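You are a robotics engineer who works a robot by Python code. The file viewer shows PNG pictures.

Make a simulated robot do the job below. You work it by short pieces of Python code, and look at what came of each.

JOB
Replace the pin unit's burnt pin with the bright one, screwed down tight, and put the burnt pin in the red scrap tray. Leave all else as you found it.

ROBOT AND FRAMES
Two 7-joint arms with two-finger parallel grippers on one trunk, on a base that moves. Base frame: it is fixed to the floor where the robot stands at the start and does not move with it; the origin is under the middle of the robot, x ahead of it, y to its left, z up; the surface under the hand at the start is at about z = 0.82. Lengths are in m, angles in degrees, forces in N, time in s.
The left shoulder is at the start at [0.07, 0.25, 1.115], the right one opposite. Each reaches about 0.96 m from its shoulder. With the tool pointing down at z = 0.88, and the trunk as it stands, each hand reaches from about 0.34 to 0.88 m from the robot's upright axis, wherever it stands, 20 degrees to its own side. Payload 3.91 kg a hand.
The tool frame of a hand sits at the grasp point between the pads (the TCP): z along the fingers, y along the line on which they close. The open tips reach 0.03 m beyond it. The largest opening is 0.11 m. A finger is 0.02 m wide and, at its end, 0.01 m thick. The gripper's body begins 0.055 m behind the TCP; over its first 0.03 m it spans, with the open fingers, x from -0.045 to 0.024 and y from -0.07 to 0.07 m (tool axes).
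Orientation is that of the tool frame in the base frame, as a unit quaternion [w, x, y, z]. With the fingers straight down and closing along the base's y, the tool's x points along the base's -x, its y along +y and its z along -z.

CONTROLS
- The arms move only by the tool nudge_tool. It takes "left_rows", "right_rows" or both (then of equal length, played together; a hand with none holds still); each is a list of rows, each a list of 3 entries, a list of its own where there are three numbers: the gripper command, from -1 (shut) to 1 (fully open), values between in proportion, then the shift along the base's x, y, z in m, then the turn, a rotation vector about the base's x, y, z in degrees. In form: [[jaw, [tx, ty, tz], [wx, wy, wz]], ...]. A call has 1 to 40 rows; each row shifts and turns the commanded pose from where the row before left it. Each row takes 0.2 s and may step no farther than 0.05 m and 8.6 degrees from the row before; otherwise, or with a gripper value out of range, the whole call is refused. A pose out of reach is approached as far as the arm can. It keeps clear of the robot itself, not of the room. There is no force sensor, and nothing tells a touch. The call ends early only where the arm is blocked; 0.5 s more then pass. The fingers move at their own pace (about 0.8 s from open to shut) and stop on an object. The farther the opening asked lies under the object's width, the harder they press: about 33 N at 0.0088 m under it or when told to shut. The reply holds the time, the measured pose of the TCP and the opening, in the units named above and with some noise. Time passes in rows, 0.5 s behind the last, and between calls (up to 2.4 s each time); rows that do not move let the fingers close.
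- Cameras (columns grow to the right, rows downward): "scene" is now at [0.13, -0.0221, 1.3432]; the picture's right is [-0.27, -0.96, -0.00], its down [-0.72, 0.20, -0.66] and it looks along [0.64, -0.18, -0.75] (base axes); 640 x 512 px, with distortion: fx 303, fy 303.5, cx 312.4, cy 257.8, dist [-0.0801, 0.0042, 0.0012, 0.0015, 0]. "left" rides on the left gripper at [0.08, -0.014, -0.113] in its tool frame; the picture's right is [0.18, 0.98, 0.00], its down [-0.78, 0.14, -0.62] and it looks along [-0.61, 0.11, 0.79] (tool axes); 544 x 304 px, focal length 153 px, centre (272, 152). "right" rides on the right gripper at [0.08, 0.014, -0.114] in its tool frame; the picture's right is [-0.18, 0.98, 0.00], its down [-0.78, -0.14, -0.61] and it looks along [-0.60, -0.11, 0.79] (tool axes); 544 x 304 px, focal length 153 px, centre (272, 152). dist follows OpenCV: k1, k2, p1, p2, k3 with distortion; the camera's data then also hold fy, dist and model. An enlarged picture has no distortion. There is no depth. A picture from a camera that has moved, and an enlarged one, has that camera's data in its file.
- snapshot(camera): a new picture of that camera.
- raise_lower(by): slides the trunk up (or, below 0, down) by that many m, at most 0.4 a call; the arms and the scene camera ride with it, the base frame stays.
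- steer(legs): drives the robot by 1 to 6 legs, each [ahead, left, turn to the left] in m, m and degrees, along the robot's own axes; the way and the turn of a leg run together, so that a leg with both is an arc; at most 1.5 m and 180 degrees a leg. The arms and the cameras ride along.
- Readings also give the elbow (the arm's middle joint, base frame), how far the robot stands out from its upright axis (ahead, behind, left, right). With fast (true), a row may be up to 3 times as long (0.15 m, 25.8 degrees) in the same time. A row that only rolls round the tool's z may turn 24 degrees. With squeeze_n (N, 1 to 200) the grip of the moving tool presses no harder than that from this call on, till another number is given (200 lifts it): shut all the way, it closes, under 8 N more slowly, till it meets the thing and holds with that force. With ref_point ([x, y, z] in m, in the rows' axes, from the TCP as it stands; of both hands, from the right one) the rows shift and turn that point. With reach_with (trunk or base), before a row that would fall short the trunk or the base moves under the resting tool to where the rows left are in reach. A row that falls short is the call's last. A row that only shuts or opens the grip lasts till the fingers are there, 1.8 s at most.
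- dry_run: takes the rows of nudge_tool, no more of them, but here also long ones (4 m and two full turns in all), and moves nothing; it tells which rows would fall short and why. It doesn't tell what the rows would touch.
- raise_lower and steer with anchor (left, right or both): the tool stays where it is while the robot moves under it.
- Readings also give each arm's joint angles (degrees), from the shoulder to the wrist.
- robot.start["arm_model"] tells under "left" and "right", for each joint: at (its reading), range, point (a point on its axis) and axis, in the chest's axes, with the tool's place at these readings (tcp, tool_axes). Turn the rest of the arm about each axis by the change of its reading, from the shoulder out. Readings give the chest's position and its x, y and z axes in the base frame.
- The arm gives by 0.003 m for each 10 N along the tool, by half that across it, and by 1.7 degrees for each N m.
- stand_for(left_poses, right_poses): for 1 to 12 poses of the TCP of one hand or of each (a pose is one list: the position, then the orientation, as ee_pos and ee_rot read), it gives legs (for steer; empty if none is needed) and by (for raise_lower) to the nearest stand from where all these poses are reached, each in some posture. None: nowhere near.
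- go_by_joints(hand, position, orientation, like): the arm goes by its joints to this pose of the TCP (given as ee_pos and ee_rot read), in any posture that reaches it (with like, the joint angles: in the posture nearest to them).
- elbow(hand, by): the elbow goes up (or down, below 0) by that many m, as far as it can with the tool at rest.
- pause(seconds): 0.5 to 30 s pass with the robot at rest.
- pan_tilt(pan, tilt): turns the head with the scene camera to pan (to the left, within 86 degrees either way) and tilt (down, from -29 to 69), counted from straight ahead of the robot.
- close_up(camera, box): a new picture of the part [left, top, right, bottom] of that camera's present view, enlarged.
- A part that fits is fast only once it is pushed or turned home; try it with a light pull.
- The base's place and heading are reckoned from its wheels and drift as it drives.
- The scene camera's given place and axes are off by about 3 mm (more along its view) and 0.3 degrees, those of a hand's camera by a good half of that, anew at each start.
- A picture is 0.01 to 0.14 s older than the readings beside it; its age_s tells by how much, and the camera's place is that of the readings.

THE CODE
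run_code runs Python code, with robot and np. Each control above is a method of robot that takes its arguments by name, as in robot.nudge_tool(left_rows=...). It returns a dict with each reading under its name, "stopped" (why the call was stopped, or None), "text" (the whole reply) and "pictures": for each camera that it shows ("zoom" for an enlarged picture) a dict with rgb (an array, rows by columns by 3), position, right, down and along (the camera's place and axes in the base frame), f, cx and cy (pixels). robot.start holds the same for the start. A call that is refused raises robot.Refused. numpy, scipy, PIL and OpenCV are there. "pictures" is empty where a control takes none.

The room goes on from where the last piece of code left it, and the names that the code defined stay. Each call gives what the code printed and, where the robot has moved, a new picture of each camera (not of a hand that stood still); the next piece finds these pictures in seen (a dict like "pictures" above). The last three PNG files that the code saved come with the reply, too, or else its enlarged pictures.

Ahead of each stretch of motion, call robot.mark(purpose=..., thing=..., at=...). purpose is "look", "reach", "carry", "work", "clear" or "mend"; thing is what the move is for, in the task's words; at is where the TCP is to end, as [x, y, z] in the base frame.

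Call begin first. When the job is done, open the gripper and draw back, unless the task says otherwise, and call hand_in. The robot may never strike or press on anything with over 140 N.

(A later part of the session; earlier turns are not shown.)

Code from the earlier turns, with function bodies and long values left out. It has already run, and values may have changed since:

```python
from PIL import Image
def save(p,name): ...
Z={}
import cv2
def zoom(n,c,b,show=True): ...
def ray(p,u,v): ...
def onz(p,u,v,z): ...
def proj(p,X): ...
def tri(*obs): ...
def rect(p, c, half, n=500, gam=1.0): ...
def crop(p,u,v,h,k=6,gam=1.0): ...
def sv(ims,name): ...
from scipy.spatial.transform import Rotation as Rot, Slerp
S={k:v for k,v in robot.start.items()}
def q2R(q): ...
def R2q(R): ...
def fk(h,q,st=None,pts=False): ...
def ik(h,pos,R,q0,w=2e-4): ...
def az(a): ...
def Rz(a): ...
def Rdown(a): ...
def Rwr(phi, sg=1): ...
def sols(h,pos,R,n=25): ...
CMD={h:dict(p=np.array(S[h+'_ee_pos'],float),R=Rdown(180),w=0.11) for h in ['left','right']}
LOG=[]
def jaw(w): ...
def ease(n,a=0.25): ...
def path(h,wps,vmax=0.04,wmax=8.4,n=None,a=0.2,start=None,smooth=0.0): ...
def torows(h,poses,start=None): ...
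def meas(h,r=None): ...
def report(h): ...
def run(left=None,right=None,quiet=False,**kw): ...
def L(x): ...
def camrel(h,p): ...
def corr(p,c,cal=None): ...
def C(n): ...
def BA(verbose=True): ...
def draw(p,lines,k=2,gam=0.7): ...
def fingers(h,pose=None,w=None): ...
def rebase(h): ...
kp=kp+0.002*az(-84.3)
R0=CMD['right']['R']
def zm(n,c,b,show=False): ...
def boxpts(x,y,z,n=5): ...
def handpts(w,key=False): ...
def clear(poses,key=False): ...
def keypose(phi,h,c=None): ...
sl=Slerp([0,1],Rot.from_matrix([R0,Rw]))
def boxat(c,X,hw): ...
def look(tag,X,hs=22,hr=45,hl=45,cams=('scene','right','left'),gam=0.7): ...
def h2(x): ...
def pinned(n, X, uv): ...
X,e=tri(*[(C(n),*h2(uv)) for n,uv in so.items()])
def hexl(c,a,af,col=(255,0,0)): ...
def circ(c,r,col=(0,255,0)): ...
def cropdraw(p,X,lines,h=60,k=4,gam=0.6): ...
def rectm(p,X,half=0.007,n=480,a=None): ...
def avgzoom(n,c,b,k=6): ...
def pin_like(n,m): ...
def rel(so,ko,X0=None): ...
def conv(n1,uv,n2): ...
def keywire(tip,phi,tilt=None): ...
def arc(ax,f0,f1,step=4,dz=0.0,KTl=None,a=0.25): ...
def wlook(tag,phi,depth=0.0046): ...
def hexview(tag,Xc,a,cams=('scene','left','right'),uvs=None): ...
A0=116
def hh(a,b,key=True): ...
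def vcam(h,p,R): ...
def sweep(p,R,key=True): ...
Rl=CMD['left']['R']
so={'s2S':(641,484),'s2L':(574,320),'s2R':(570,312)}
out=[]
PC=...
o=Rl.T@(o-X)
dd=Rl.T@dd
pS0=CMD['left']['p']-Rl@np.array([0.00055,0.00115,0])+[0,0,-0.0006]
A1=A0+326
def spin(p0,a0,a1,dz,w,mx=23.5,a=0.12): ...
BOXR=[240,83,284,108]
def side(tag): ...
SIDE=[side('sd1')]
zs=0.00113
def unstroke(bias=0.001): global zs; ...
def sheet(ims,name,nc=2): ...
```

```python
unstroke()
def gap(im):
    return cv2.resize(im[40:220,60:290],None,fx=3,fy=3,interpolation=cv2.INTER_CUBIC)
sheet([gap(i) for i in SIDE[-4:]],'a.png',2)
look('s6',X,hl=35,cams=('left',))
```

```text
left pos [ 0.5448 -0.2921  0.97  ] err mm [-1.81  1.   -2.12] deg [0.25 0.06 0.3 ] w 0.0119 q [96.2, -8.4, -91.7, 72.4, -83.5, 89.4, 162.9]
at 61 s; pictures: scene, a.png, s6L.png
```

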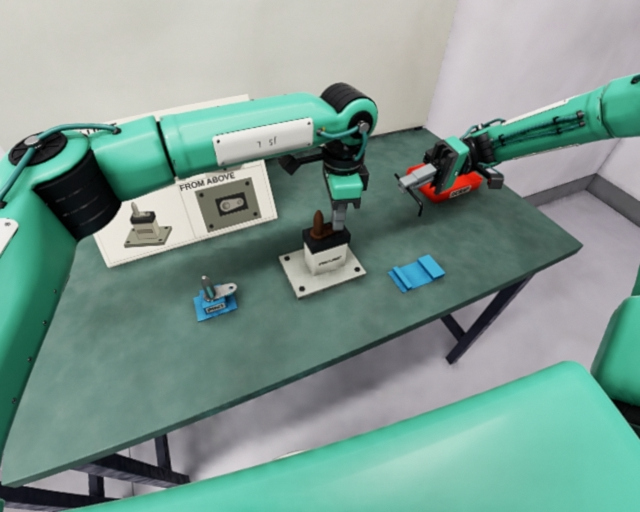

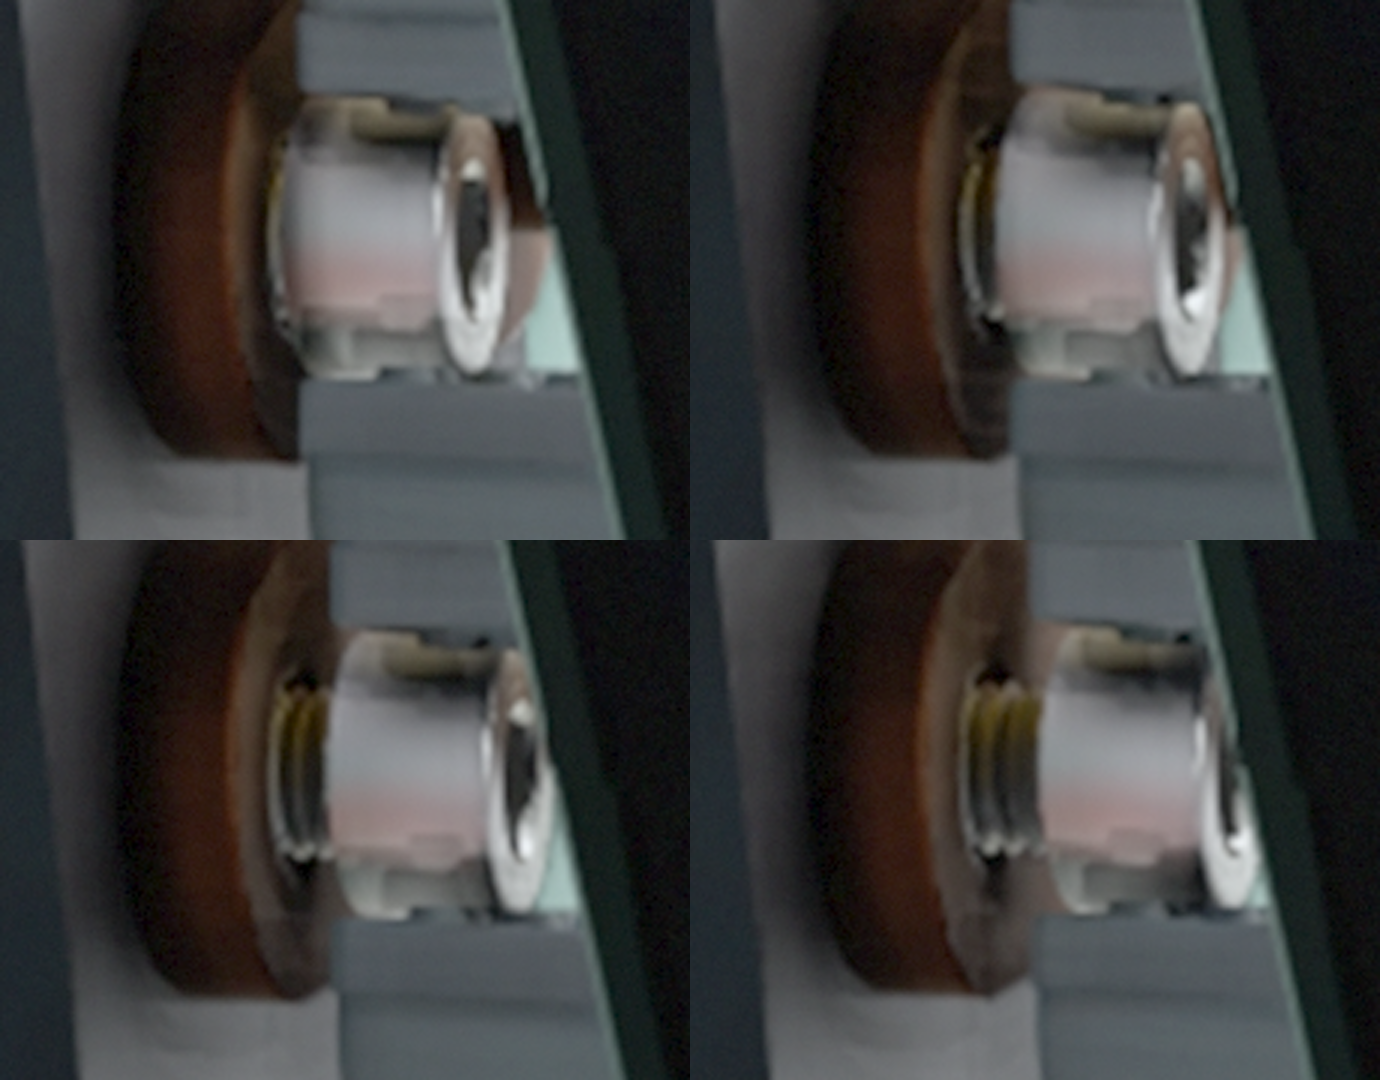

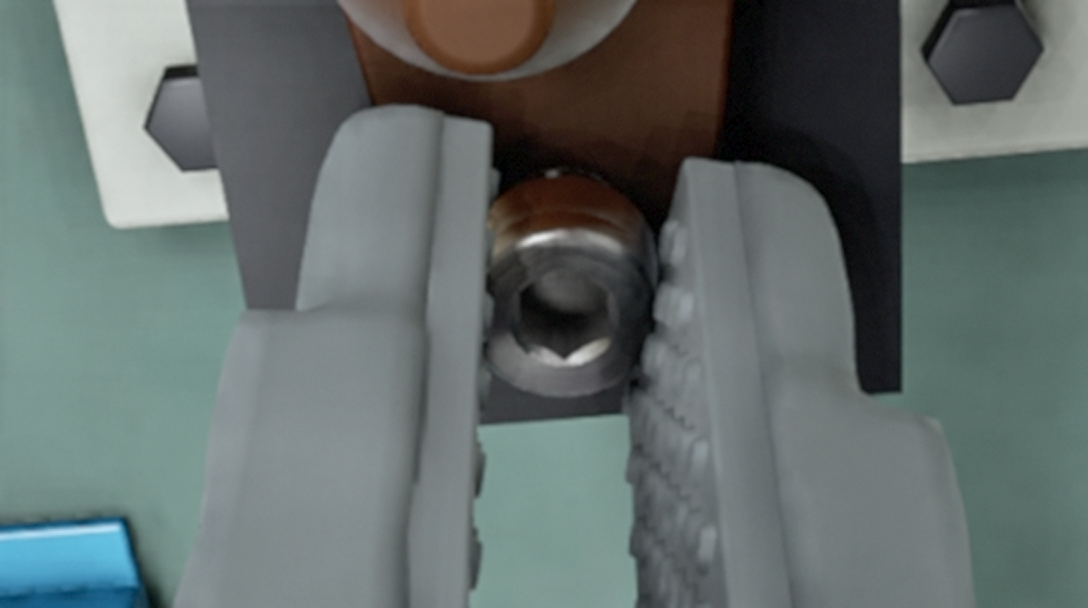

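```python
for c,rr in LOG[-7:]: print(rr['time_s'],rr['chest position'],rr['chest axes'][0],rr['left_ee_pos'],np.round((fk('left',rr['left_joint angles'],rr)[0]-c['left']['p'])*1000,1),c['left']['p'],rr['trunk travel left (down, up)'],rr['right_ee_pos'])
for n in ['s2S','s4S']: print(Z[n]['position'])
print(seen['scene']['position'],seen['scene']['along'])
```

```text
30.9 [0.0047, -0.1024, 1.1155] [1.0, 0.0008, -0.0042] [0.5406, -0.2923, 0.9796] [-5.9  2.3  2.6] [ 0.544  -0.2925  0.98  ] [-0.55, 0.39] [0.5654, -0.4552, 1.0016]
32.0 [0.0048, -0.1025, 1.1155] [1.0, 0.0008, -0.0043] [0.5455, -0.2896, 0.9676] [-5.7  2.   2.9] [ 0.5474 -0.2921  0.9672] [-0.55, 0.39] [0.5654, -0.4552, 1.0015]
32.9 [0.0049, -0.1023, 1.1155] [1.0, 0.0008, -0.0043] [0.5441, -0.2916, 0.9675] [-5.3  3.   3.7] [ 0.5466 -0.2931  0.9666] [-0.55, 0.39] [0.5655, -0.4551, 1.0015]
36.5 [0.0047, -0.1022, 1.1155] [1.0, 0.0009, -0.0042] [0.5443, -0.2904, 0.9701] [-5.4  2.5  3.3] [ 0.5466 -0.2931  0.9677] [-0.55, 0.39] [0.5653, -0.455, 1.0017]
44.7 [0.0035, -0.1037, 1.1161] [1.0, 0.0007, -0.0042] [0.5442, -0.2928, 0.9698] [-6.2  0.8  3.5] [ 0.5466 -0.2931  0.9699] [-0.55, 0.39] [0.5653, -0.4553, 1.0015]
52.7 [0.0045, -0.102, 1.1187] [1.0, 0.0007, -0.0042] [0.5442, -0.2924, 0.9702] [-5.   3.2 -0.3] [ 0.5466 -0.2931  0.971 ] [-0.55, 0.39] [0.5653, -0.4553, 1.0016]
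61.0 [0.0046, -0.1023, 1.1226] [1.0, 0.0008, -0.0044] [0.5448, -0.2921, 0.97] [-5.2  2.4  0.2] [ 0.5466 -0.2931  0.9721] [-0.555, 0.385] [0.5656, -0.455, 1.0015]
[ 0.1308 -0.1239  1.3437]
[ 0.1307 -0.1235  1.3437]
[ 0.131  -0.1235  1.3517] [ 0.6346 -0.174  -0.753 ]
at 61 s; pictures: none, as the robot has not moved
```

```python
zs+=0.001
robot.mark(purpose='work',thing='screw',at=L(pS0+[0,0,zs+0.002]))
unstroke()
sheet([gap(i) for i in SIDE[-2:]],'a.png',2)
print(S['chest position'])
```

```text
left pos [ 0.5449 -0.2912  0.9721] err mm [-1.71  1.9  -2.15] deg [ 0.08 -0.09  0.3 ] w 0.012 q [95.7, -8.3, -91.1, 72.6, -84.3, 89.8, 163.1]
[0.0043, -0.1032, 1.1244]
at 69 s; pictures: scene, a.png
```

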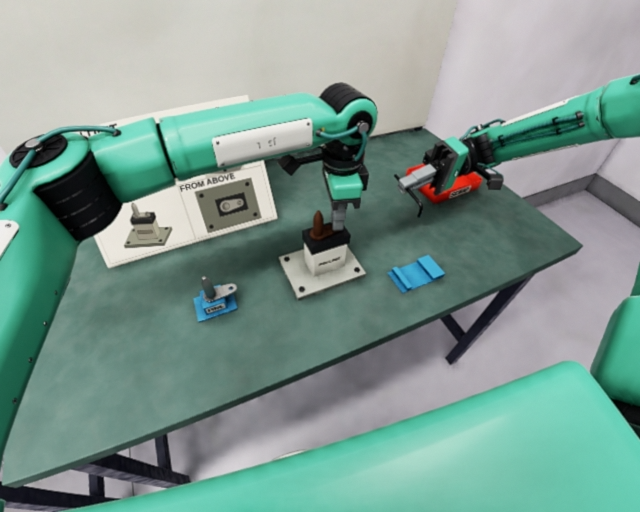

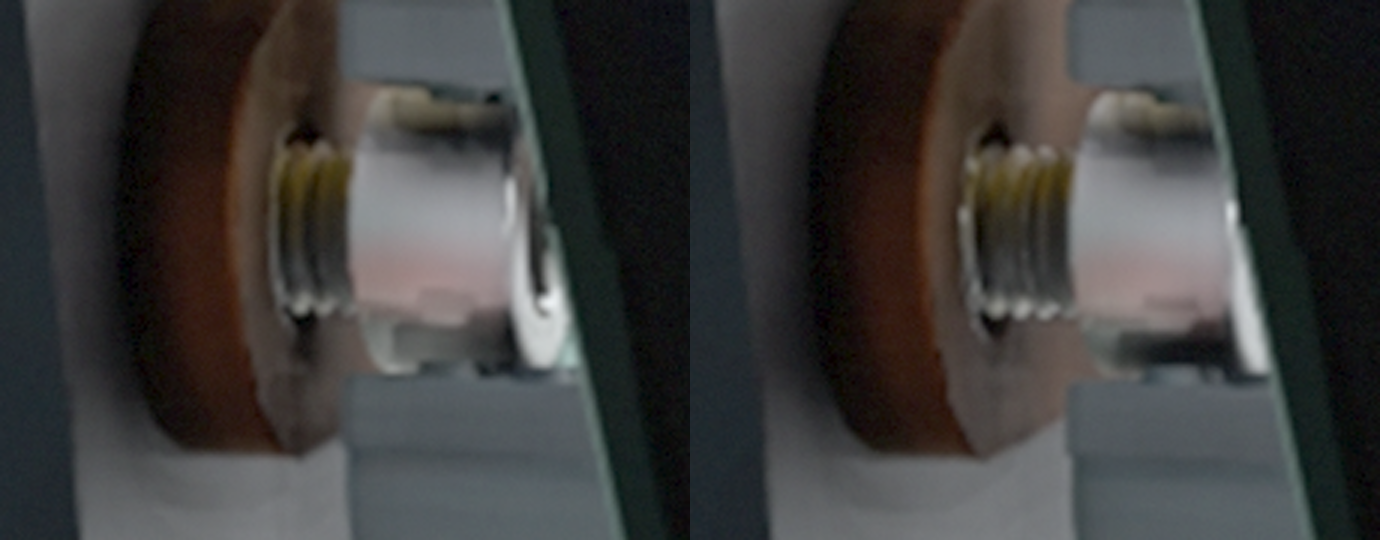

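```python
p=CMD['left']['p'];Rl1=CMD['left']['R'];pFree=p.copy()
robot.mark(purpose='carry',thing='screw',at=L(p+[0,0,0.03]))
r=run(left=[(p+[0,0,0.002],Rl1,0)])
SIDE.append(side('sdp'))
sheet([gap(i) for i in SIDE[-2:]],'a.png',2)
```

```text
t 69.6 rows 1 chest [0.0043, -0.103, 1.1244] [0.0015, -0.1026, 0.1]
left pos [ 0.5443 -0.291   0.9748] err mm [-2.31  2.1  -1.45] deg [0.09 0.08 0.21] w 0.012 q [95.9, -8.3, -90.9, 72.7, -84.2, 89.9, 163.0]
at 70 s; pictures: scene, a.png
```

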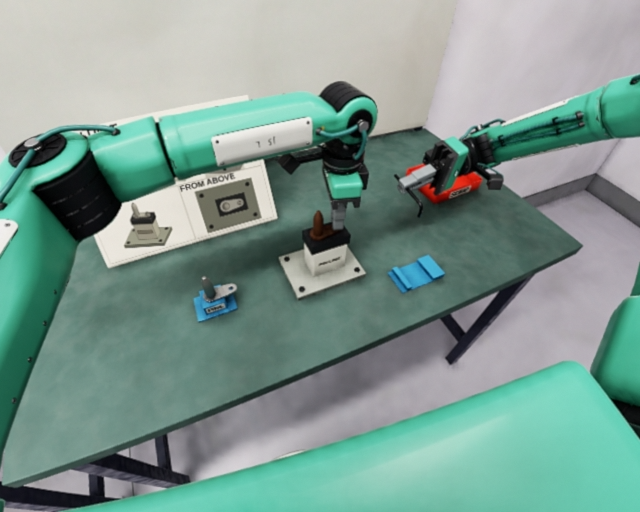

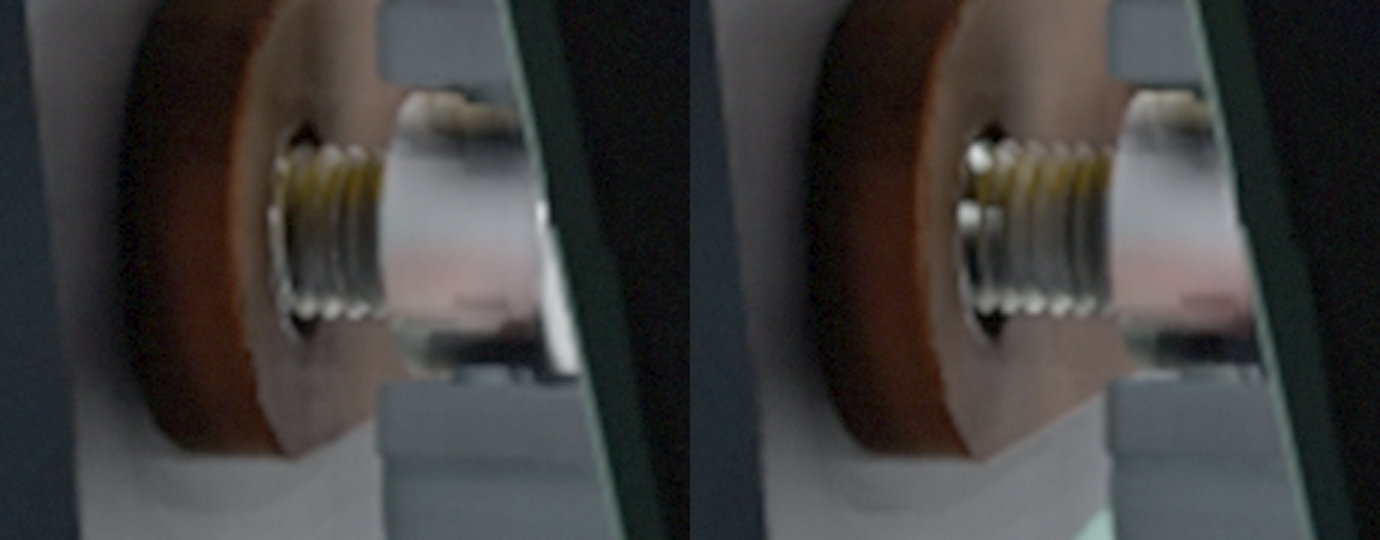

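```python
def Rtilt(a,dirz,t): # tool x azimuth a, fingers leaned by t toward azimuth dirz
    return Rot.from_rotvec(np.cross([0,0,-1.],az(dirz))*np.radians(t)).as_matrix()@Rdown(a)
for a,p in [(60,[0.5,0.16,1.08]),(20,[0.5,0.16,1.08]),(0,[0.48,0.16,1.08])]:
    q,e=ik('left',np.array(p),Rdown(a),np.array([100,30,-85,100,-80,95,130.]));vc=vcam('left',np.array(p),Rdown(a))
    print(a,np.round(q),proj(vc,np.array([0.5375,-0.2532,0.93])),proj(vc,np.array([0.506,-0.027,0.86])))
q=np.array([100,30,-90,100,-80,85,30.])
for nm,p,R in [('pin',[0.5375,-0.2532,1.06],Rdown(8)),('pin',[0.5375,-0.2532,0.97],Rdown(8)),('mid',[0.62,-0.5,1.03],Rtilt(-20,-45,20)),('tray',[0.76,-0.72,0.87],Rtilt(-45,-45,50)),('mid',[0.5,-0.3,1.08],Rdown(8)),('spare',[0.506,-0.027,0.98],Rdown(8)),('spare',[0.506,-0.027,0.89],Rdown(8)),('pin',[0.5375,-0.2532,0.97],Rdown(8)),('key',kp+[0,0,0.06],R0),('key',kp,R0),('mid',kp+[0.05,0.03,0.15],sl(0.5).as_matrix()),('wr',)+keypose(-46,0),('wr',)+keypose(-20,0),('wr',)+keypose(10,0)]:
    q,e=ik('right',np.array(p),R,q,1e-3);print(nm,np.round(q),round(e,4),fk('right',q,pts=True)[2][3])
```

```text
60 [103.  55. -83. 114. -76. 103. 121.] [326.2543 214.0163] [296.7373 150.6234]
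20 [101.  55. -80. 114. -76. 104.  81.] [428.3213 169.0373] [339.9853 122.6645]
0 [100.  56. -78. 117. -76. 105.  64.] [508.5684 104.0572] [362.2788  87.2673]
pin [107.  39. -93. 107. -75.  94.  60.] 0.0011 [ 0.3803 -0.5874  1.2199]
pin [100.  40. -97. 109. -83.  87.  61.] 0.0004 [ 0.3871 -0.5913  1.1791]
mid [ 108.   59. -101.  101. -100.   91.   61.] 0.0005 [ 0.2846 -0.6845  1.1883]
tray [  87.   56. -107.   69. -138.   54.   84.] 0.0028 [ 0.3093 -0.6732  1.107 ]
mid [109.  47. -90. 114. -73.  98.  60.] 0.002 [ 0.3431 -0.6312  1.2151]
spare [100.   9. -94.  96. -81.  87.  78.] 0.0011 [ 0.4637 -0.3947  1.1891]
spare [  93.    8. -100.   96.  -88.   80.   79.] 0.0004 [ 0.4691 -0.3906  1.1411]
pin [100.  40. -97. 109. -83.  87.  61.] 0.001 [ 0.3873 -0.5914  1.1777]
key [  98.   72. -101.  125.  -91.   85.  137.] 0.0032 [ 0.212  -0.7264  1.1387]
key [  92.   71. -105.  124.  -97.   79.  138.] 0.0004 [ 0.2191 -0.7239  1.1233]
mid [ 94.  80. -95. 111. -41.  62. 159.] 0.0015 [ 0.1631 -0.7416  1.1284]
wr [ 72.  76. -94. 121.  84.  17.  80.] 0.0324 [ 0.183  -0.7344  1.0855]
wr [ 101.   64. -128.  104.   36.   40.  134.] 0.0062 [ 0.2607 -0.7036  1.1492]
wr [ 101.   47. -131.   83.   24.   73.  147.] 0.0023 [ 0.3527 -0.6334  1.1653]
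at 70 s; pictures: none, as the robot has not moved
```

```python
p=CMD['left']['p'];pLw=np.array([0.50,0.16,1.08])
ppL=path('left',[(p+[0,0,0.03],Rl1,0),(p+[0,0.005,0.09],Rl1,0),(pLw,Rdown(20),0)],vmax=0.04,a=0.25,smooth=0.5)
ppR=path('right',[(kp+[0.005,-0.005,0.06],R0,0),(kp+[0,0,0.02],R0,0),(kp+[0,0,0.003],R0,0)],vmax=0.025,a=0.25,smooth=0.6)
n=max(len(ppL),len(ppR));ppL+=[ppL[-1]]*(n-len(ppL));ppR+=[ppR[-1]]*(n-len(ppR))
print(n,clear(ppL).T,clear(ppR,True).T,hh(ppL,ppR))
t=robot.dry_run(left_rows=torows('left',ppL),right_rows=torows('right',ppR))['text'];print(t)
if t.startswith('every'):
    robot.mark(purpose='carry',thing='screw (aside) and hex key (to its holder)',at=L(kp))
    r=run(left=ppL,right=ppR)
    zm('g20','right',[185,25,345,160]);sv([draw(C('g20'),[],gam=0.6)],'a.png')
    zm('g21','scene',boxat('scene',kp-[0,0.015,0.02],35));sv([draw(C('g21'),[],gam=0.6)],'b.png')
    zm('g22','scene',boxat('scene',pLw-[0,0,0.025],20));sv([draw(C('g22'),[],gam=0.6)],'c.png')
```

```text
19 [[ 25  44  73 102 106 107 117 138 165 196 229 264 292 322 347 364 373 373
  373]
 [ 18  18  20  41  45  52  77 110 145 176 202 232 265 300 327 346 356 356
  356]
 [117 136 165 194 198 199 200 201 202 204 205 206 207 208 209 210 210 210
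  210]] [[126 124 122 119 114 111 105 101  99  99 102 106 111 100  88  80  76  76
   76]
 [161 159 157 156 157 154 152 151 152 154 156 160 153 142 134 132 131 130
  130]
 [ 98  98  98  92  84  76  70  65  62  59  57  56  56  52  43  24   8  -3
   -9]] [86, 98, 118, 136, 163, 189, 217, 247, 278, 311, 347, 377, 406, 429, 440, 458, 468, 468, 468]
every row is in reach
t 74.5 rows 19 chest [0.0035, -0.0994, 1.1169] [0.0014, -0.1026, 0.1]
left pos [0.4983 0.1601 1.0774] err mm [-1.7  0.1 -2.6] deg [-0.11 -0.02  0.28] w 0.012 q [101.1, 55.1, -79.4, 114.6, -75.7, 104.8, 82.2]
right pos [ 0.4487 -0.4437  0.8626] err mm [ 0.1  -0.71  1.4 ] deg [ 0.38  0.42 -0.43] w 0.0057 q [-40.9, 133.8, 13.3, 124.7, -77.8, 44.0, 135.6]
at 75 s; pictures: scene, right, left, a.png, b.png, c.png
```

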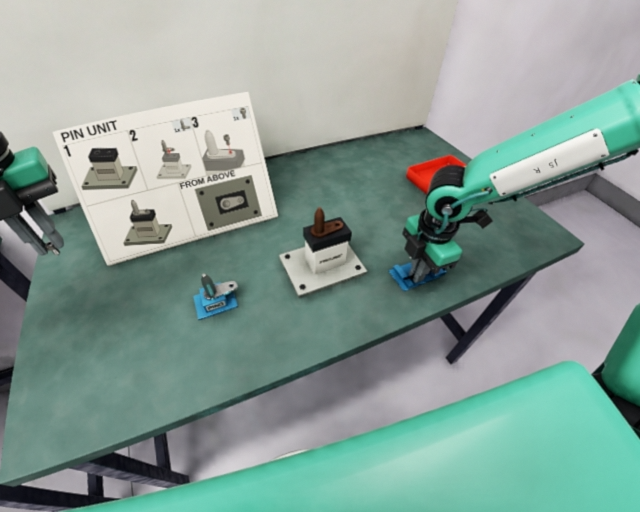

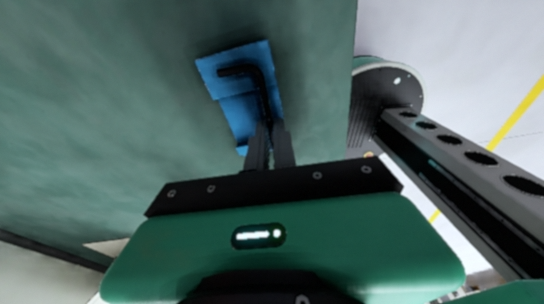

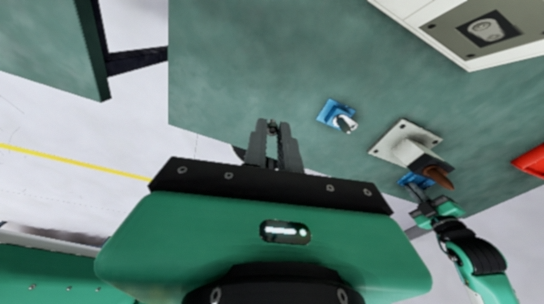

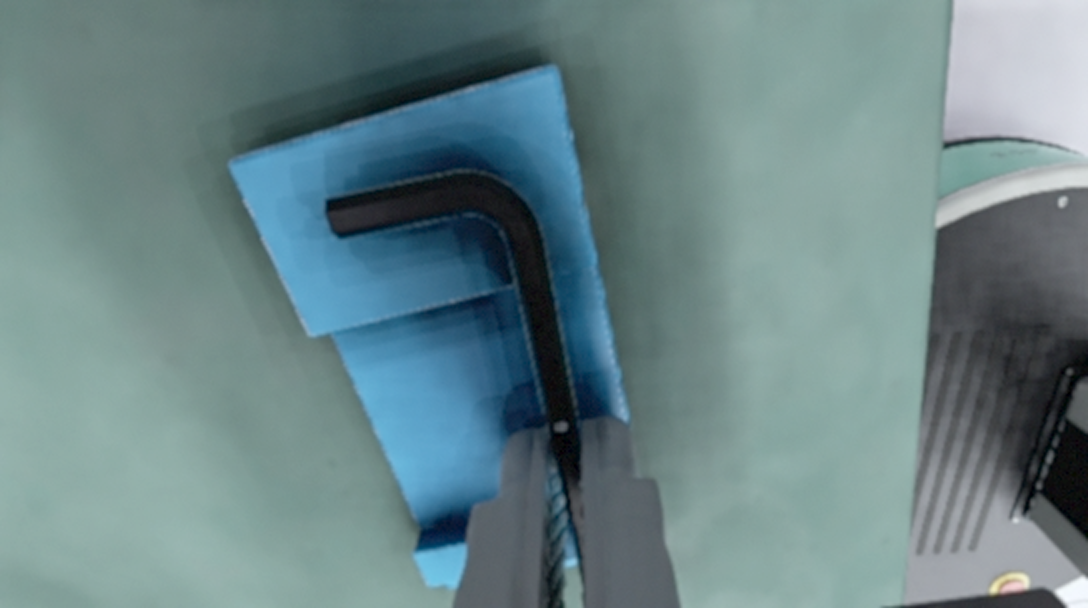

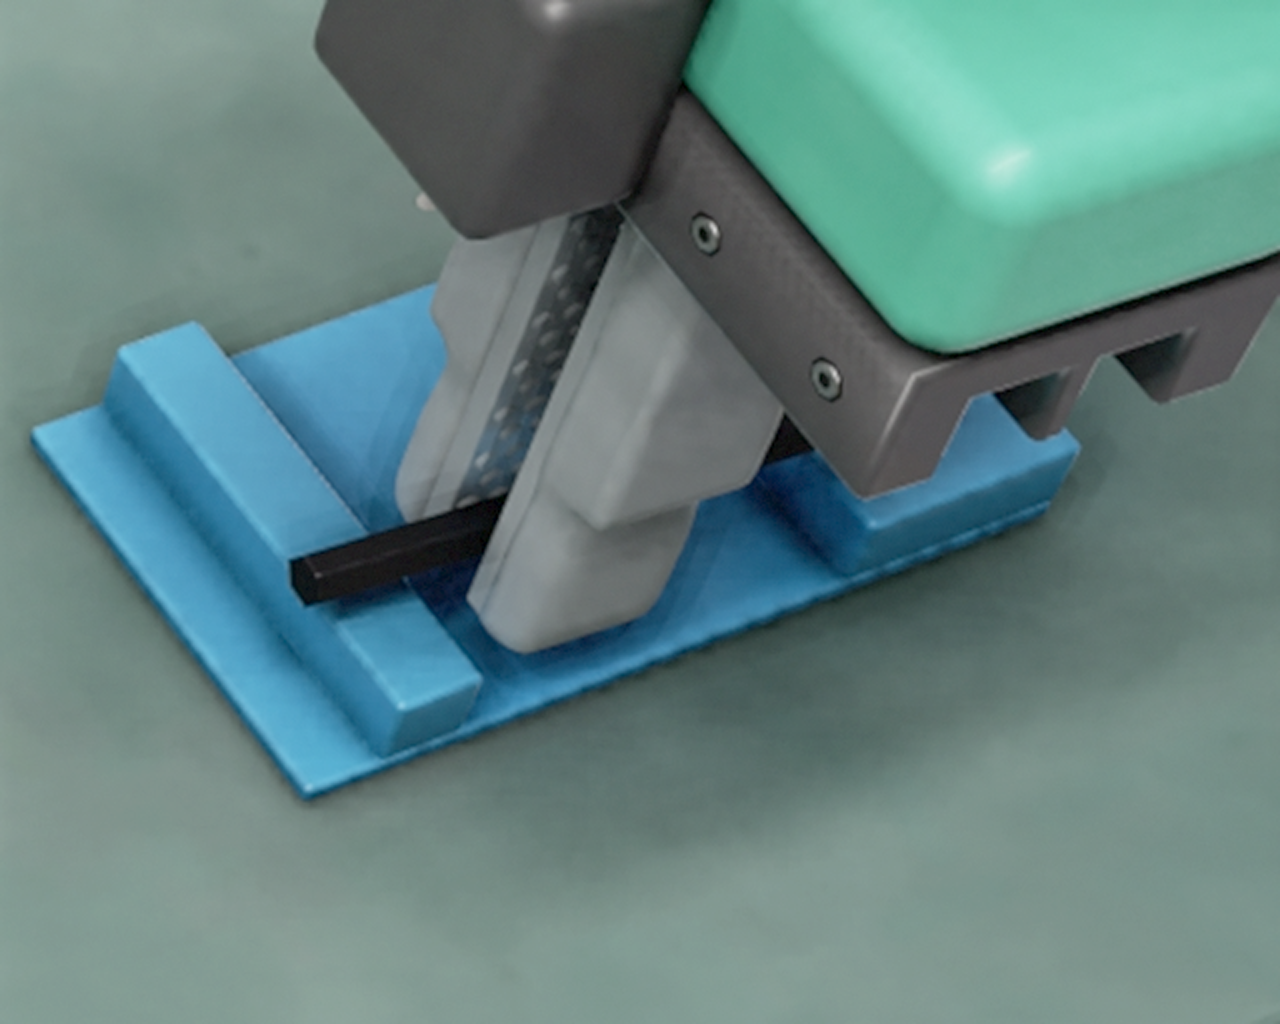

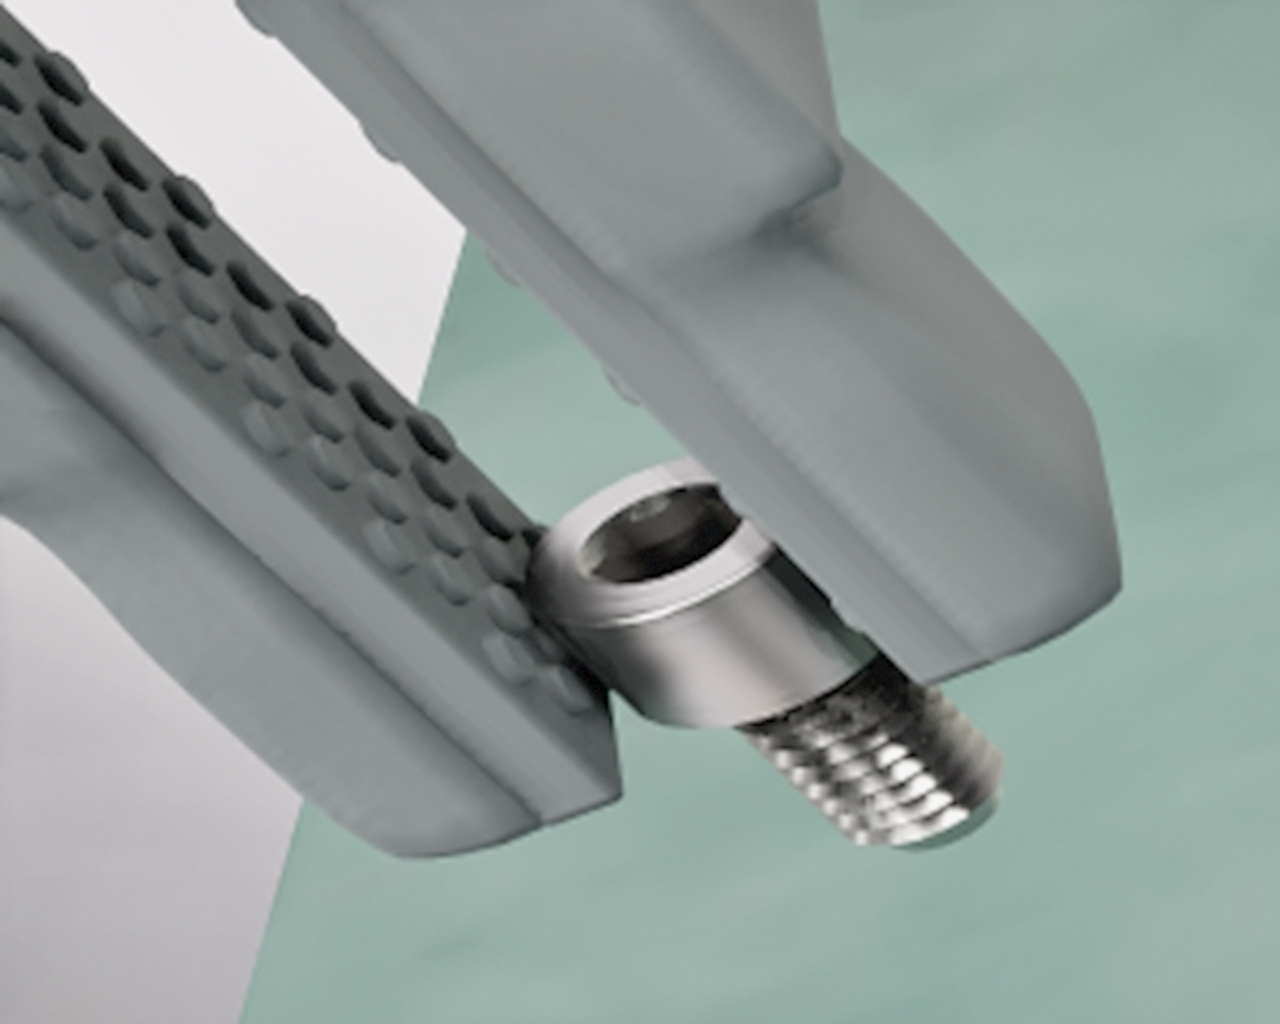

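```python
kp2=kp+[0,0.0012,0.0001]
robot.mark(purpose='carry',thing='hex key',at=L(kp2))
r=run(right=[(kp2+[0,0,0.001],R0,0),(kp2,R0,0),(kp2,R0,0),(kp2,R0,0.02)])
zm('g23','right',[185,25,345,160]);sv([draw(C('g23'),[],gam=0.6)],'a.png')
q=np.array(S['right_joint angles'],float)
for z0 in [0.98,1.06,1.10]:
    qa,e=ik('right',np.array([0.46,-0.44,z0]),R0,q,1e-3)
    qb,e=ik('right',np.array([0.5375,-0.2532,1.07]),Rdown(8),np.array([107,39,-93,107,-75,94,60.]),1e-3)
    print(np.round(qa),np.round(qb))
    for s in np.linspace(0,1,9):
        p,R,P=fk('right',qa+(qb-qa)*s,pts=True);print('  ',p,R[:,2],P[3])
```

```text
t 75.6 rows 4 chest [0.0034, -0.0993, 1.117] [0.0015, -0.1026, 0.1]
right pos [ 0.4487 -0.4427  0.8603] err mm [ 0.1  -0.91  2.  ] deg [ 0.16  0.01 -0.43] w 0.0197 q [-41.3, 134.2, 13.2, 124.9, -78.8, 43.2, 136.6]
[-27. 131.  18. 123. -64.  60. 127.] [108.  39. -92. 106. -74.  95.  59.]
   [ 0.46   -0.44    0.9799] [ 0.0004 -0.0003 -1.    ] [ 0.2082 -0.6442  1.3492]
   [ 0.4499 -0.5186  1.0036] [ 0.0757  0.0743 -0.9944] [ 0.1241 -0.6944  1.3115]
   [ 0.4378 -0.556   0.9963] [ 0.1215  0.2029 -0.9716] [ 0.0748 -0.7289  1.2416]
   [ 0.4427 -0.5494  0.9746] [ 0.1304  0.3508 -0.9273] [ 0.0712 -0.7463  1.1611]
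   [ 0.466  -0.5054  0.9599] [ 0.09    0.4709 -0.8776] [ 0.1121 -0.7458  1.0941]
   [ 0.496  -0.4374  0.965 ] [ 0.0089  0.5162 -0.8564] [ 0.1846 -0.7277  1.0608]
   [ 0.5196 -0.3625  0.9896] [-0.0696  0.4536 -0.8885] [ 0.268  -0.6933  1.0726]
   [ 0.5321 -0.2971  1.0262] [-0.0849  0.2747 -0.9578] [ 0.3388 -0.6447  1.1293]
   [ 0.5375 -0.2532  1.07  ] [ 0. -0. -1.] [ 0.3767 -0.5846  1.2195]
[-19. 130.  22. 120. -57.  71. 123.] [108.  39. -92. 106. -74.  95.  59.]
   [ 0.46   -0.44    1.0599] [ 0.0005 -0.0003 -1.    ] [ 0.1743 -0.6472  1.3627]
   [ 0.4451 -0.5179  1.0709] [ 0.0737  0.1036 -0.9919] [ 0.1007 -0.6963  1.3132]
   [ 0.4335 -0.5564  1.0522] [ 0.118   0.2436 -0.9627] [ 0.0632 -0.7299  1.2385]
   [ 0.4405 -0.5518  1.0214] [ 0.1217  0.3874 -0.9138] [ 0.0692 -0.7465  1.1588]
   [ 0.4652 -0.5095  0.9988] [ 0.0756  0.494  -0.8661] [ 0.1154 -0.7455  1.0956]
   [ 0.4955 -0.4422  0.9956] [-0.0059  0.524  -0.8517] [ 0.189  -0.7271  1.0661]
   [ 0.5189 -0.3665  1.011 ] [-0.0791  0.4509 -0.889 ] [ 0.2706 -0.6927  1.0793]
   [ 0.5312 -0.2992  1.0374] [-0.0881  0.2696 -0.9589] [ 0.3391 -0.6443  1.134 ]
   [ 0.5375 -0.2532  1.07  ] [ 0. -0. -1.] [ 0.3767 -0.5846  1.2195]
[-16. 131.  24. 117. -53.  76. 122.] [108.  39. -92. 106. -74.  95.  59.]
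   [ 0.46   -0.44    1.0999] [ 0.0006 -0.0003 -1.    ] [ 0.1623 -0.6458  1.3691]
   [ 0.4427 -0.5206  1.1052] [ 0.0738  0.1129 -0.9909] [ 0.0921 -0.6954  1.316 ]
   [ 0.4308 -0.5615  1.0805] [ 0.1176  0.2565 -0.9594] [ 0.0584 -0.7294  1.2396]
   [ 0.4386 -0.5585  1.0441] [ 0.1192  0.3991 -0.9091] [ 0.0674 -0.7464  1.1599]
   [ 0.4644 -0.5166  1.0166] [ 0.0711  0.5016 -0.8621] [ 0.1154 -0.7456  1.0976]
   [ 0.4956 -0.4483  1.009 ] [-0.011   0.527  -0.8498] [ 0.1895 -0.7273  1.0688]
   [ 0.5194 -0.3707  1.0203] [-0.0828  0.4506 -0.8889] [ 0.2707 -0.6929  1.082 ]
   [ 0.5315 -0.3011  1.0423] [-0.0897  0.2683 -0.9591] [ 0.3388 -0.6444  1.1357]
   [ 0.5375 -0.2532  1.07  ] [ 0. -0. -1.] [ 0.3767 -0.5846  1.2195]
at 76 s; pictures: scene, right, a.png
```

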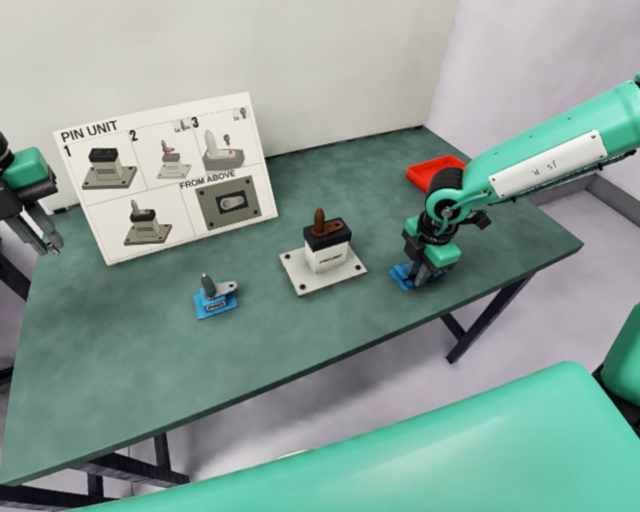

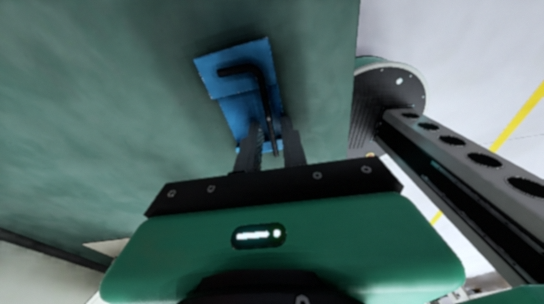

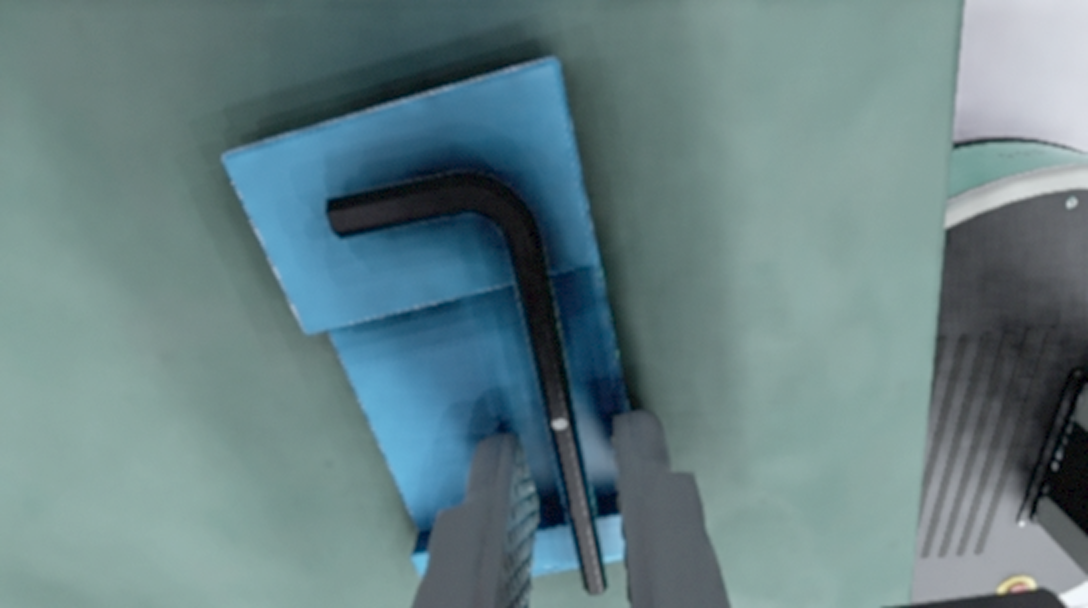

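```python
robot.mark(purpose='clear',thing='hex key',at=[0.455,-0.44,1.01])
r=run(right=path('right',[(kp2+[0,0,0.04],R0,0.02),(np.array([0.455,-0.44,1.01]),R0,0.04)],vmax=0.045,a=0.25))
AP=8.4
pt=np.array([0.535,-0.275,1.09]);qb,e=ik('right',pt,Rdown(AP),np.array([107,39,-93,107,-75,94,60.]),1e-3)
qa=np.array(S['right_joint angles'],float)
print(clear([fk('right',qa+(qb-qa)*s)+(0.04,) for s in np.linspace(0,1,15)]).T)
robot.mark(purpose='reach',thing='burnt pin',at=[0.5375,-0.2532,0.97])
r=robot.go_by_joints(hand='right',position=L(pt),orientation=R2q(Rdown(AP)),like=L(qb))
S.update({a:b for a,b in r.items() if a!='pictures'});print(r['stopped'],r['time_s'])
CMD['right'].update(p=pt,R=Rdown(AP));report('right');report('left');print(S['chest position'])
```

```text
t 77.0 rows 5 chest [0.0032, -0.0994, 1.1163] [0.0015, -0.1026, 0.1]
right pos [ 0.4556 -0.4407  1.0125] err mm [ 0.6 -0.7  2.5] deg [ 0.47  0.35 -0.51] w 0.0404 q [-21.4, 131.2, 17.9, 123.1, -60.0, 63.4, 125.0]
[[127 176 211 230 234 223 200 168 131  96  74  71  78  98 128]
 [148 203 244 270 279 270 249 217 177 135  93  57  37  46  67]
 [144 157 161 155 143 129 117 109 107 112 123 140 163 189 220]]
None 82.6
right pos [ 0.535  -0.2747  1.0904] err mm [0.  0.3 0.4] deg [-0.13  0.22  0.09] w 0.0404 q [108.2, 41.6, -88.1, 106.0, -72.8, 99.5, 57.6]
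left pos [0.4978 0.1605 1.0771] err mm [-2.2  0.5 -2.9] deg [-0.11 -0.02  0.28] w 0.012 q [101.9, 55.2, -80.2, 114.7, -75.4, 104.5, 82.3]
[0.0041, -0.0998, 1.1176]
at 83 s; pictures: scene, right
```

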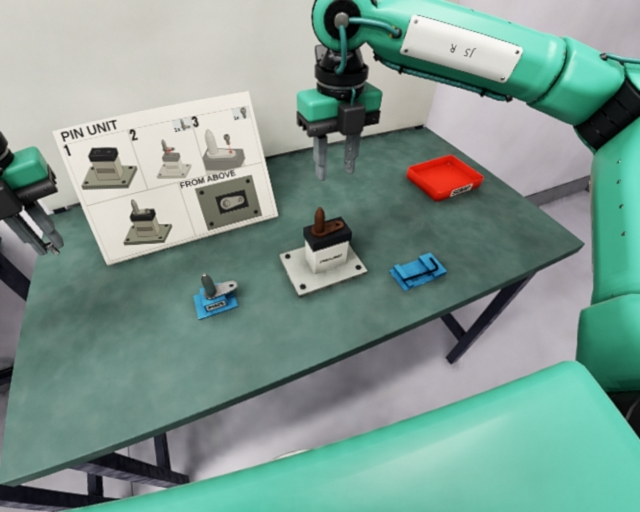

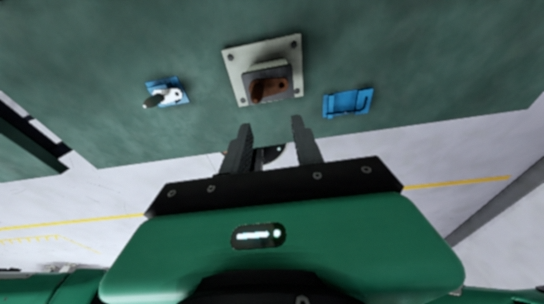

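```python
zm('p1R','right',[228,52,308,112]);zm('p1S','scene',[297,200,357,248]);zm('n1R','right',[133,72,203,112]);zm('n1S','scene',[190,268,245,322]);zm('t1S','scene',[400,145,490,210]);zm('n1L','left',[305,95,375,135]);zm('p1L','left',[380,135,470,195])
Image.fromarray(np.hstack([np.vstack([draw(C('p1R'),[],1),draw(C('n1R'),[],1)]),np.vstack([draw(C('p1L'),[],1),draw(C('n1L'),[],1)])])).save('a.png')
sv([draw(C('p1S'),[],1),draw(C('n1S'),[],1)],'b.png');save(Z['t1S'],'c.png')
```

```text
at 83 s; pictures: a.png, b.png, c.png
```

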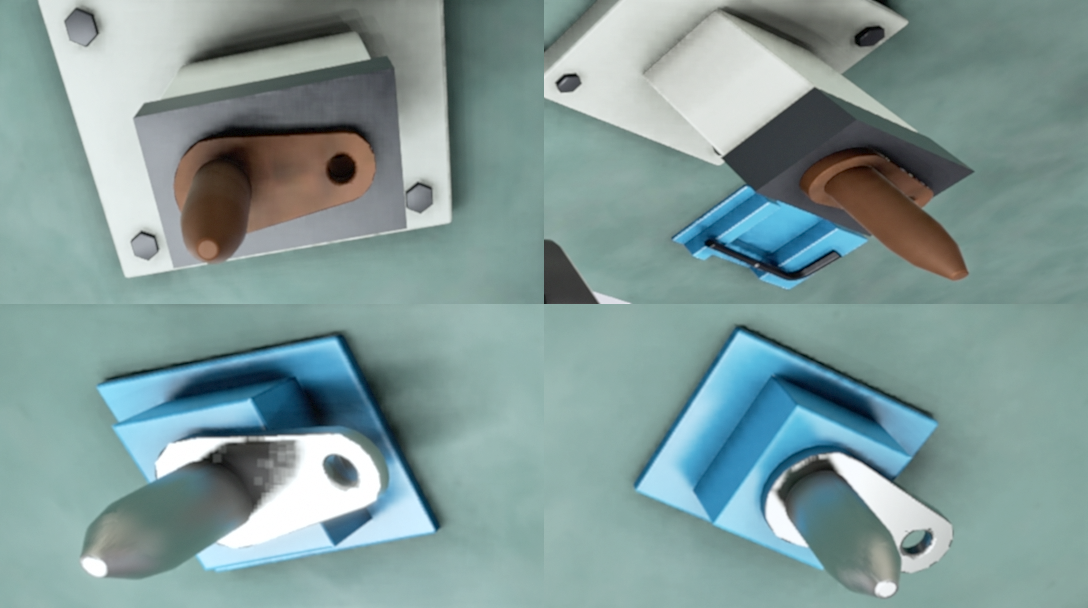

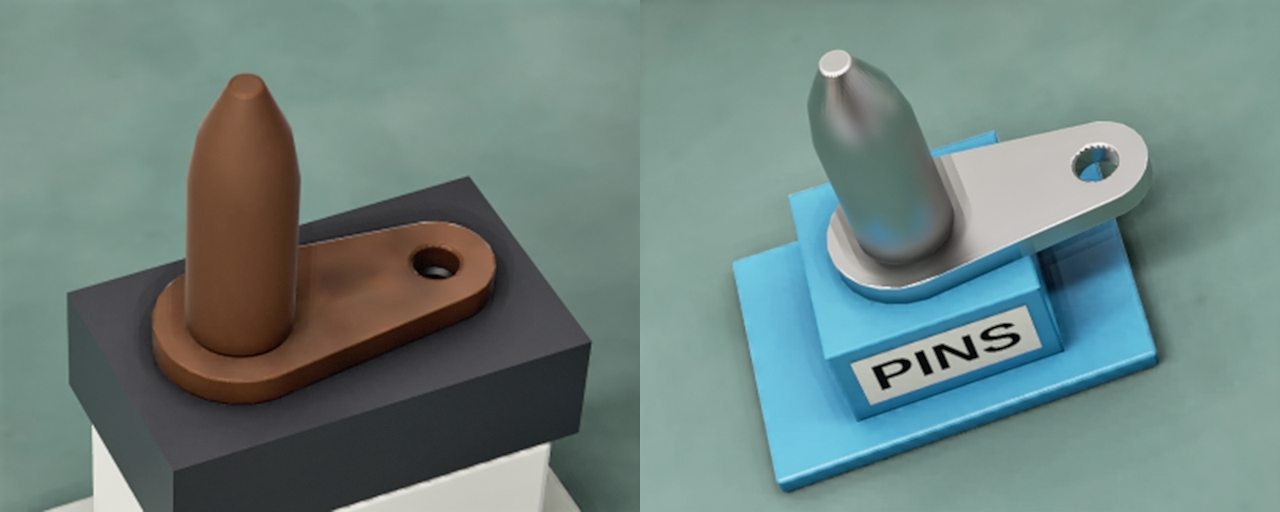

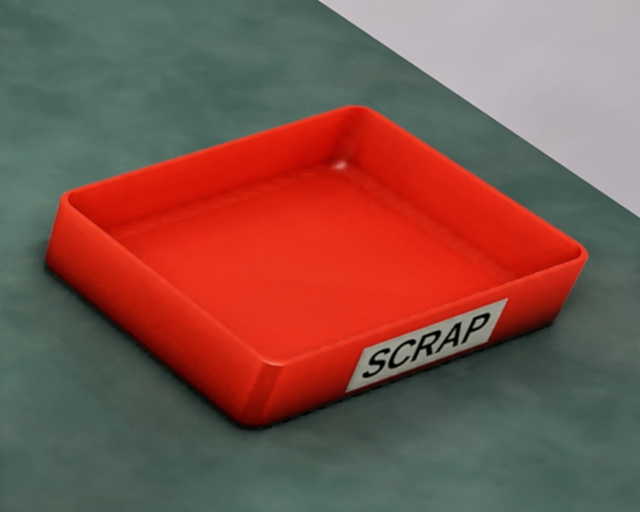

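```python
ot=tri((C('p1S'),246,86),(C('p1R'),207,250),(C('p1L'),958-544,273));oh=tri((C('p1S'),436,262),(C('p1R'),342,168));print(ot,oh)
ot=tri((C('p1S'),246,86),(C('p1R'),207,250));print(ot);v=oh[0]-ot[0];print(v,np.degrees(np.arctan2(v[1],v[0])))
nt=tri((C('n1S'),835-640,62),(C('n1R'),95,566-304));nh=tri((C('n1S'),1095-640,163),(C('n1R'),341,469-304));print(nt,nh);v=nh[0]-nt[0];print(v,np.degrees(np.arctan2(v[1],v[0])))
print(tri((C('n1S'),835-640,62),(C('n1R'),95,566-304),(C('n1L'),885-544,588-304)),tri((C('n1S'),1095-640,163),(C('n1R'),341,469-304),(C('n1L'),917-544,542-304)))
bc=[tri((C('p1S'),*a),(C('p1R'),*b)) for a,b in [((174,470),(174,268)),((591,341),(406,228)),((469,177),(394,72)),((67,294),(135,118))]]
for b in bc: print(b)
print('bottom',[onz(C('t1S'),u,v,0.82) for u,v in [(45,266),(250,430),(553,323)]])
for z in (0.845,0.85,0.855): print(z,[onz(C('t1S'),u,v,z) for u,v in [(62,196),(272,367),(590,253),(357,104)]])
```

```text
(array([ 0.5387, -0.2524,  0.9899]), [1.02, 0.68, 0.79]) (array([ 0.5442, -0.2924,  0.9359]), [0.53, 0.53])
(array([ 0.5384, -0.2525,  0.9909]), [0.59, 0.59])
[ 0.0058 -0.0399 -0.055 ] -81.73653265938637
(array([ 0.5069, -0.026 ,  0.9124]), [0.32, 0.32]) (array([ 0.5128, -0.0652,  0.8572]), [0.3, 0.3])
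[ 0.0059 -0.0392 -0.0552] -81.44994817456575
(array([ 0.5071, -0.0246,  0.9106]), [1.64, 0.79, 1.42]) (array([ 0.5128, -0.0642,  0.8555]), [1.42, 0.49, 1.21])
(array([ 0.5106, -0.2326,  0.9305]), [0.48, 0.48])
(array([ 0.5222, -0.3153,  0.9302]), [0.61, 0.61])
(array([ 0.5706, -0.3085,  0.9308]), [0.49, 0.49])
(array([ 0.56  , -0.226 ,  0.9301]), [0.26, 0.26])
bottom [array([ 0.8077, -0.6105,  0.82  ]), array([ 0.6785, -0.6372,  0.82  ]), array([ 0.7098, -0.8053,  0.82  ])]
0.845 [array([ 0.8228, -0.62  ,  0.845 ]), array([ 0.6862, -0.643 ,  0.845 ]), array([ 0.722 , -0.8204,  0.845 ]), array([ 0.8577, -0.7927,  0.845 ])]
0.85 [array([ 0.8158, -0.615 ,  0.85  ]), array([ 0.6806, -0.6378,  0.85  ]), array([ 0.7161, -0.8134,  0.85  ]), array([ 0.8504, -0.786 ,  0.85  ])]
0.855 [array([ 0.8089, -0.61  ,  0.855 ]), array([ 0.675 , -0.6325,  0.855 ]), array([ 0.7101, -0.8063,  0.855 ]), array([ 0.8431, -0.7792,  0.855 ])]
at 83 s; pictures: none, as the robot has not moved
```

```python
RP=Rdown(8.3);pP=np.array([0.5384,-0.2525,0.9745])
robot.mark(purpose='reach',thing='burnt pin',at=L(pP))
r=run(right=path('right',[(pP+[0,0,0.065],RP,0.04),(pP,RP,0.032)],vmax=0.025,a=0.35,smooth=0.4))
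BOXP=[215,85,335,190]
zm('q1R','right',BOXP);zm('q1S','scene',[292,196,362,252])
sv([draw(C('q1R'),fingers('right',(pP,RP)))],'a.png');sv([draw(C('q1S'),fingers('right',(pP,RP)))],'b.png')
```

```text
t 84.4 rows 7 chest [0.0034, -0.1, 1.1199] [0.0014, -0.1026, 0.1]
right pos [ 0.5402 -0.2518  0.9733] err mm [ 1.8  0.7 -1.2] deg [0.11 0.12 0.19] w 0.0323 q [98.6, 40.0, -93.6, 109.4, -83.1, 89.4, 60.5]
at 84 s; pictures: scene, right, a.png, b.png
```

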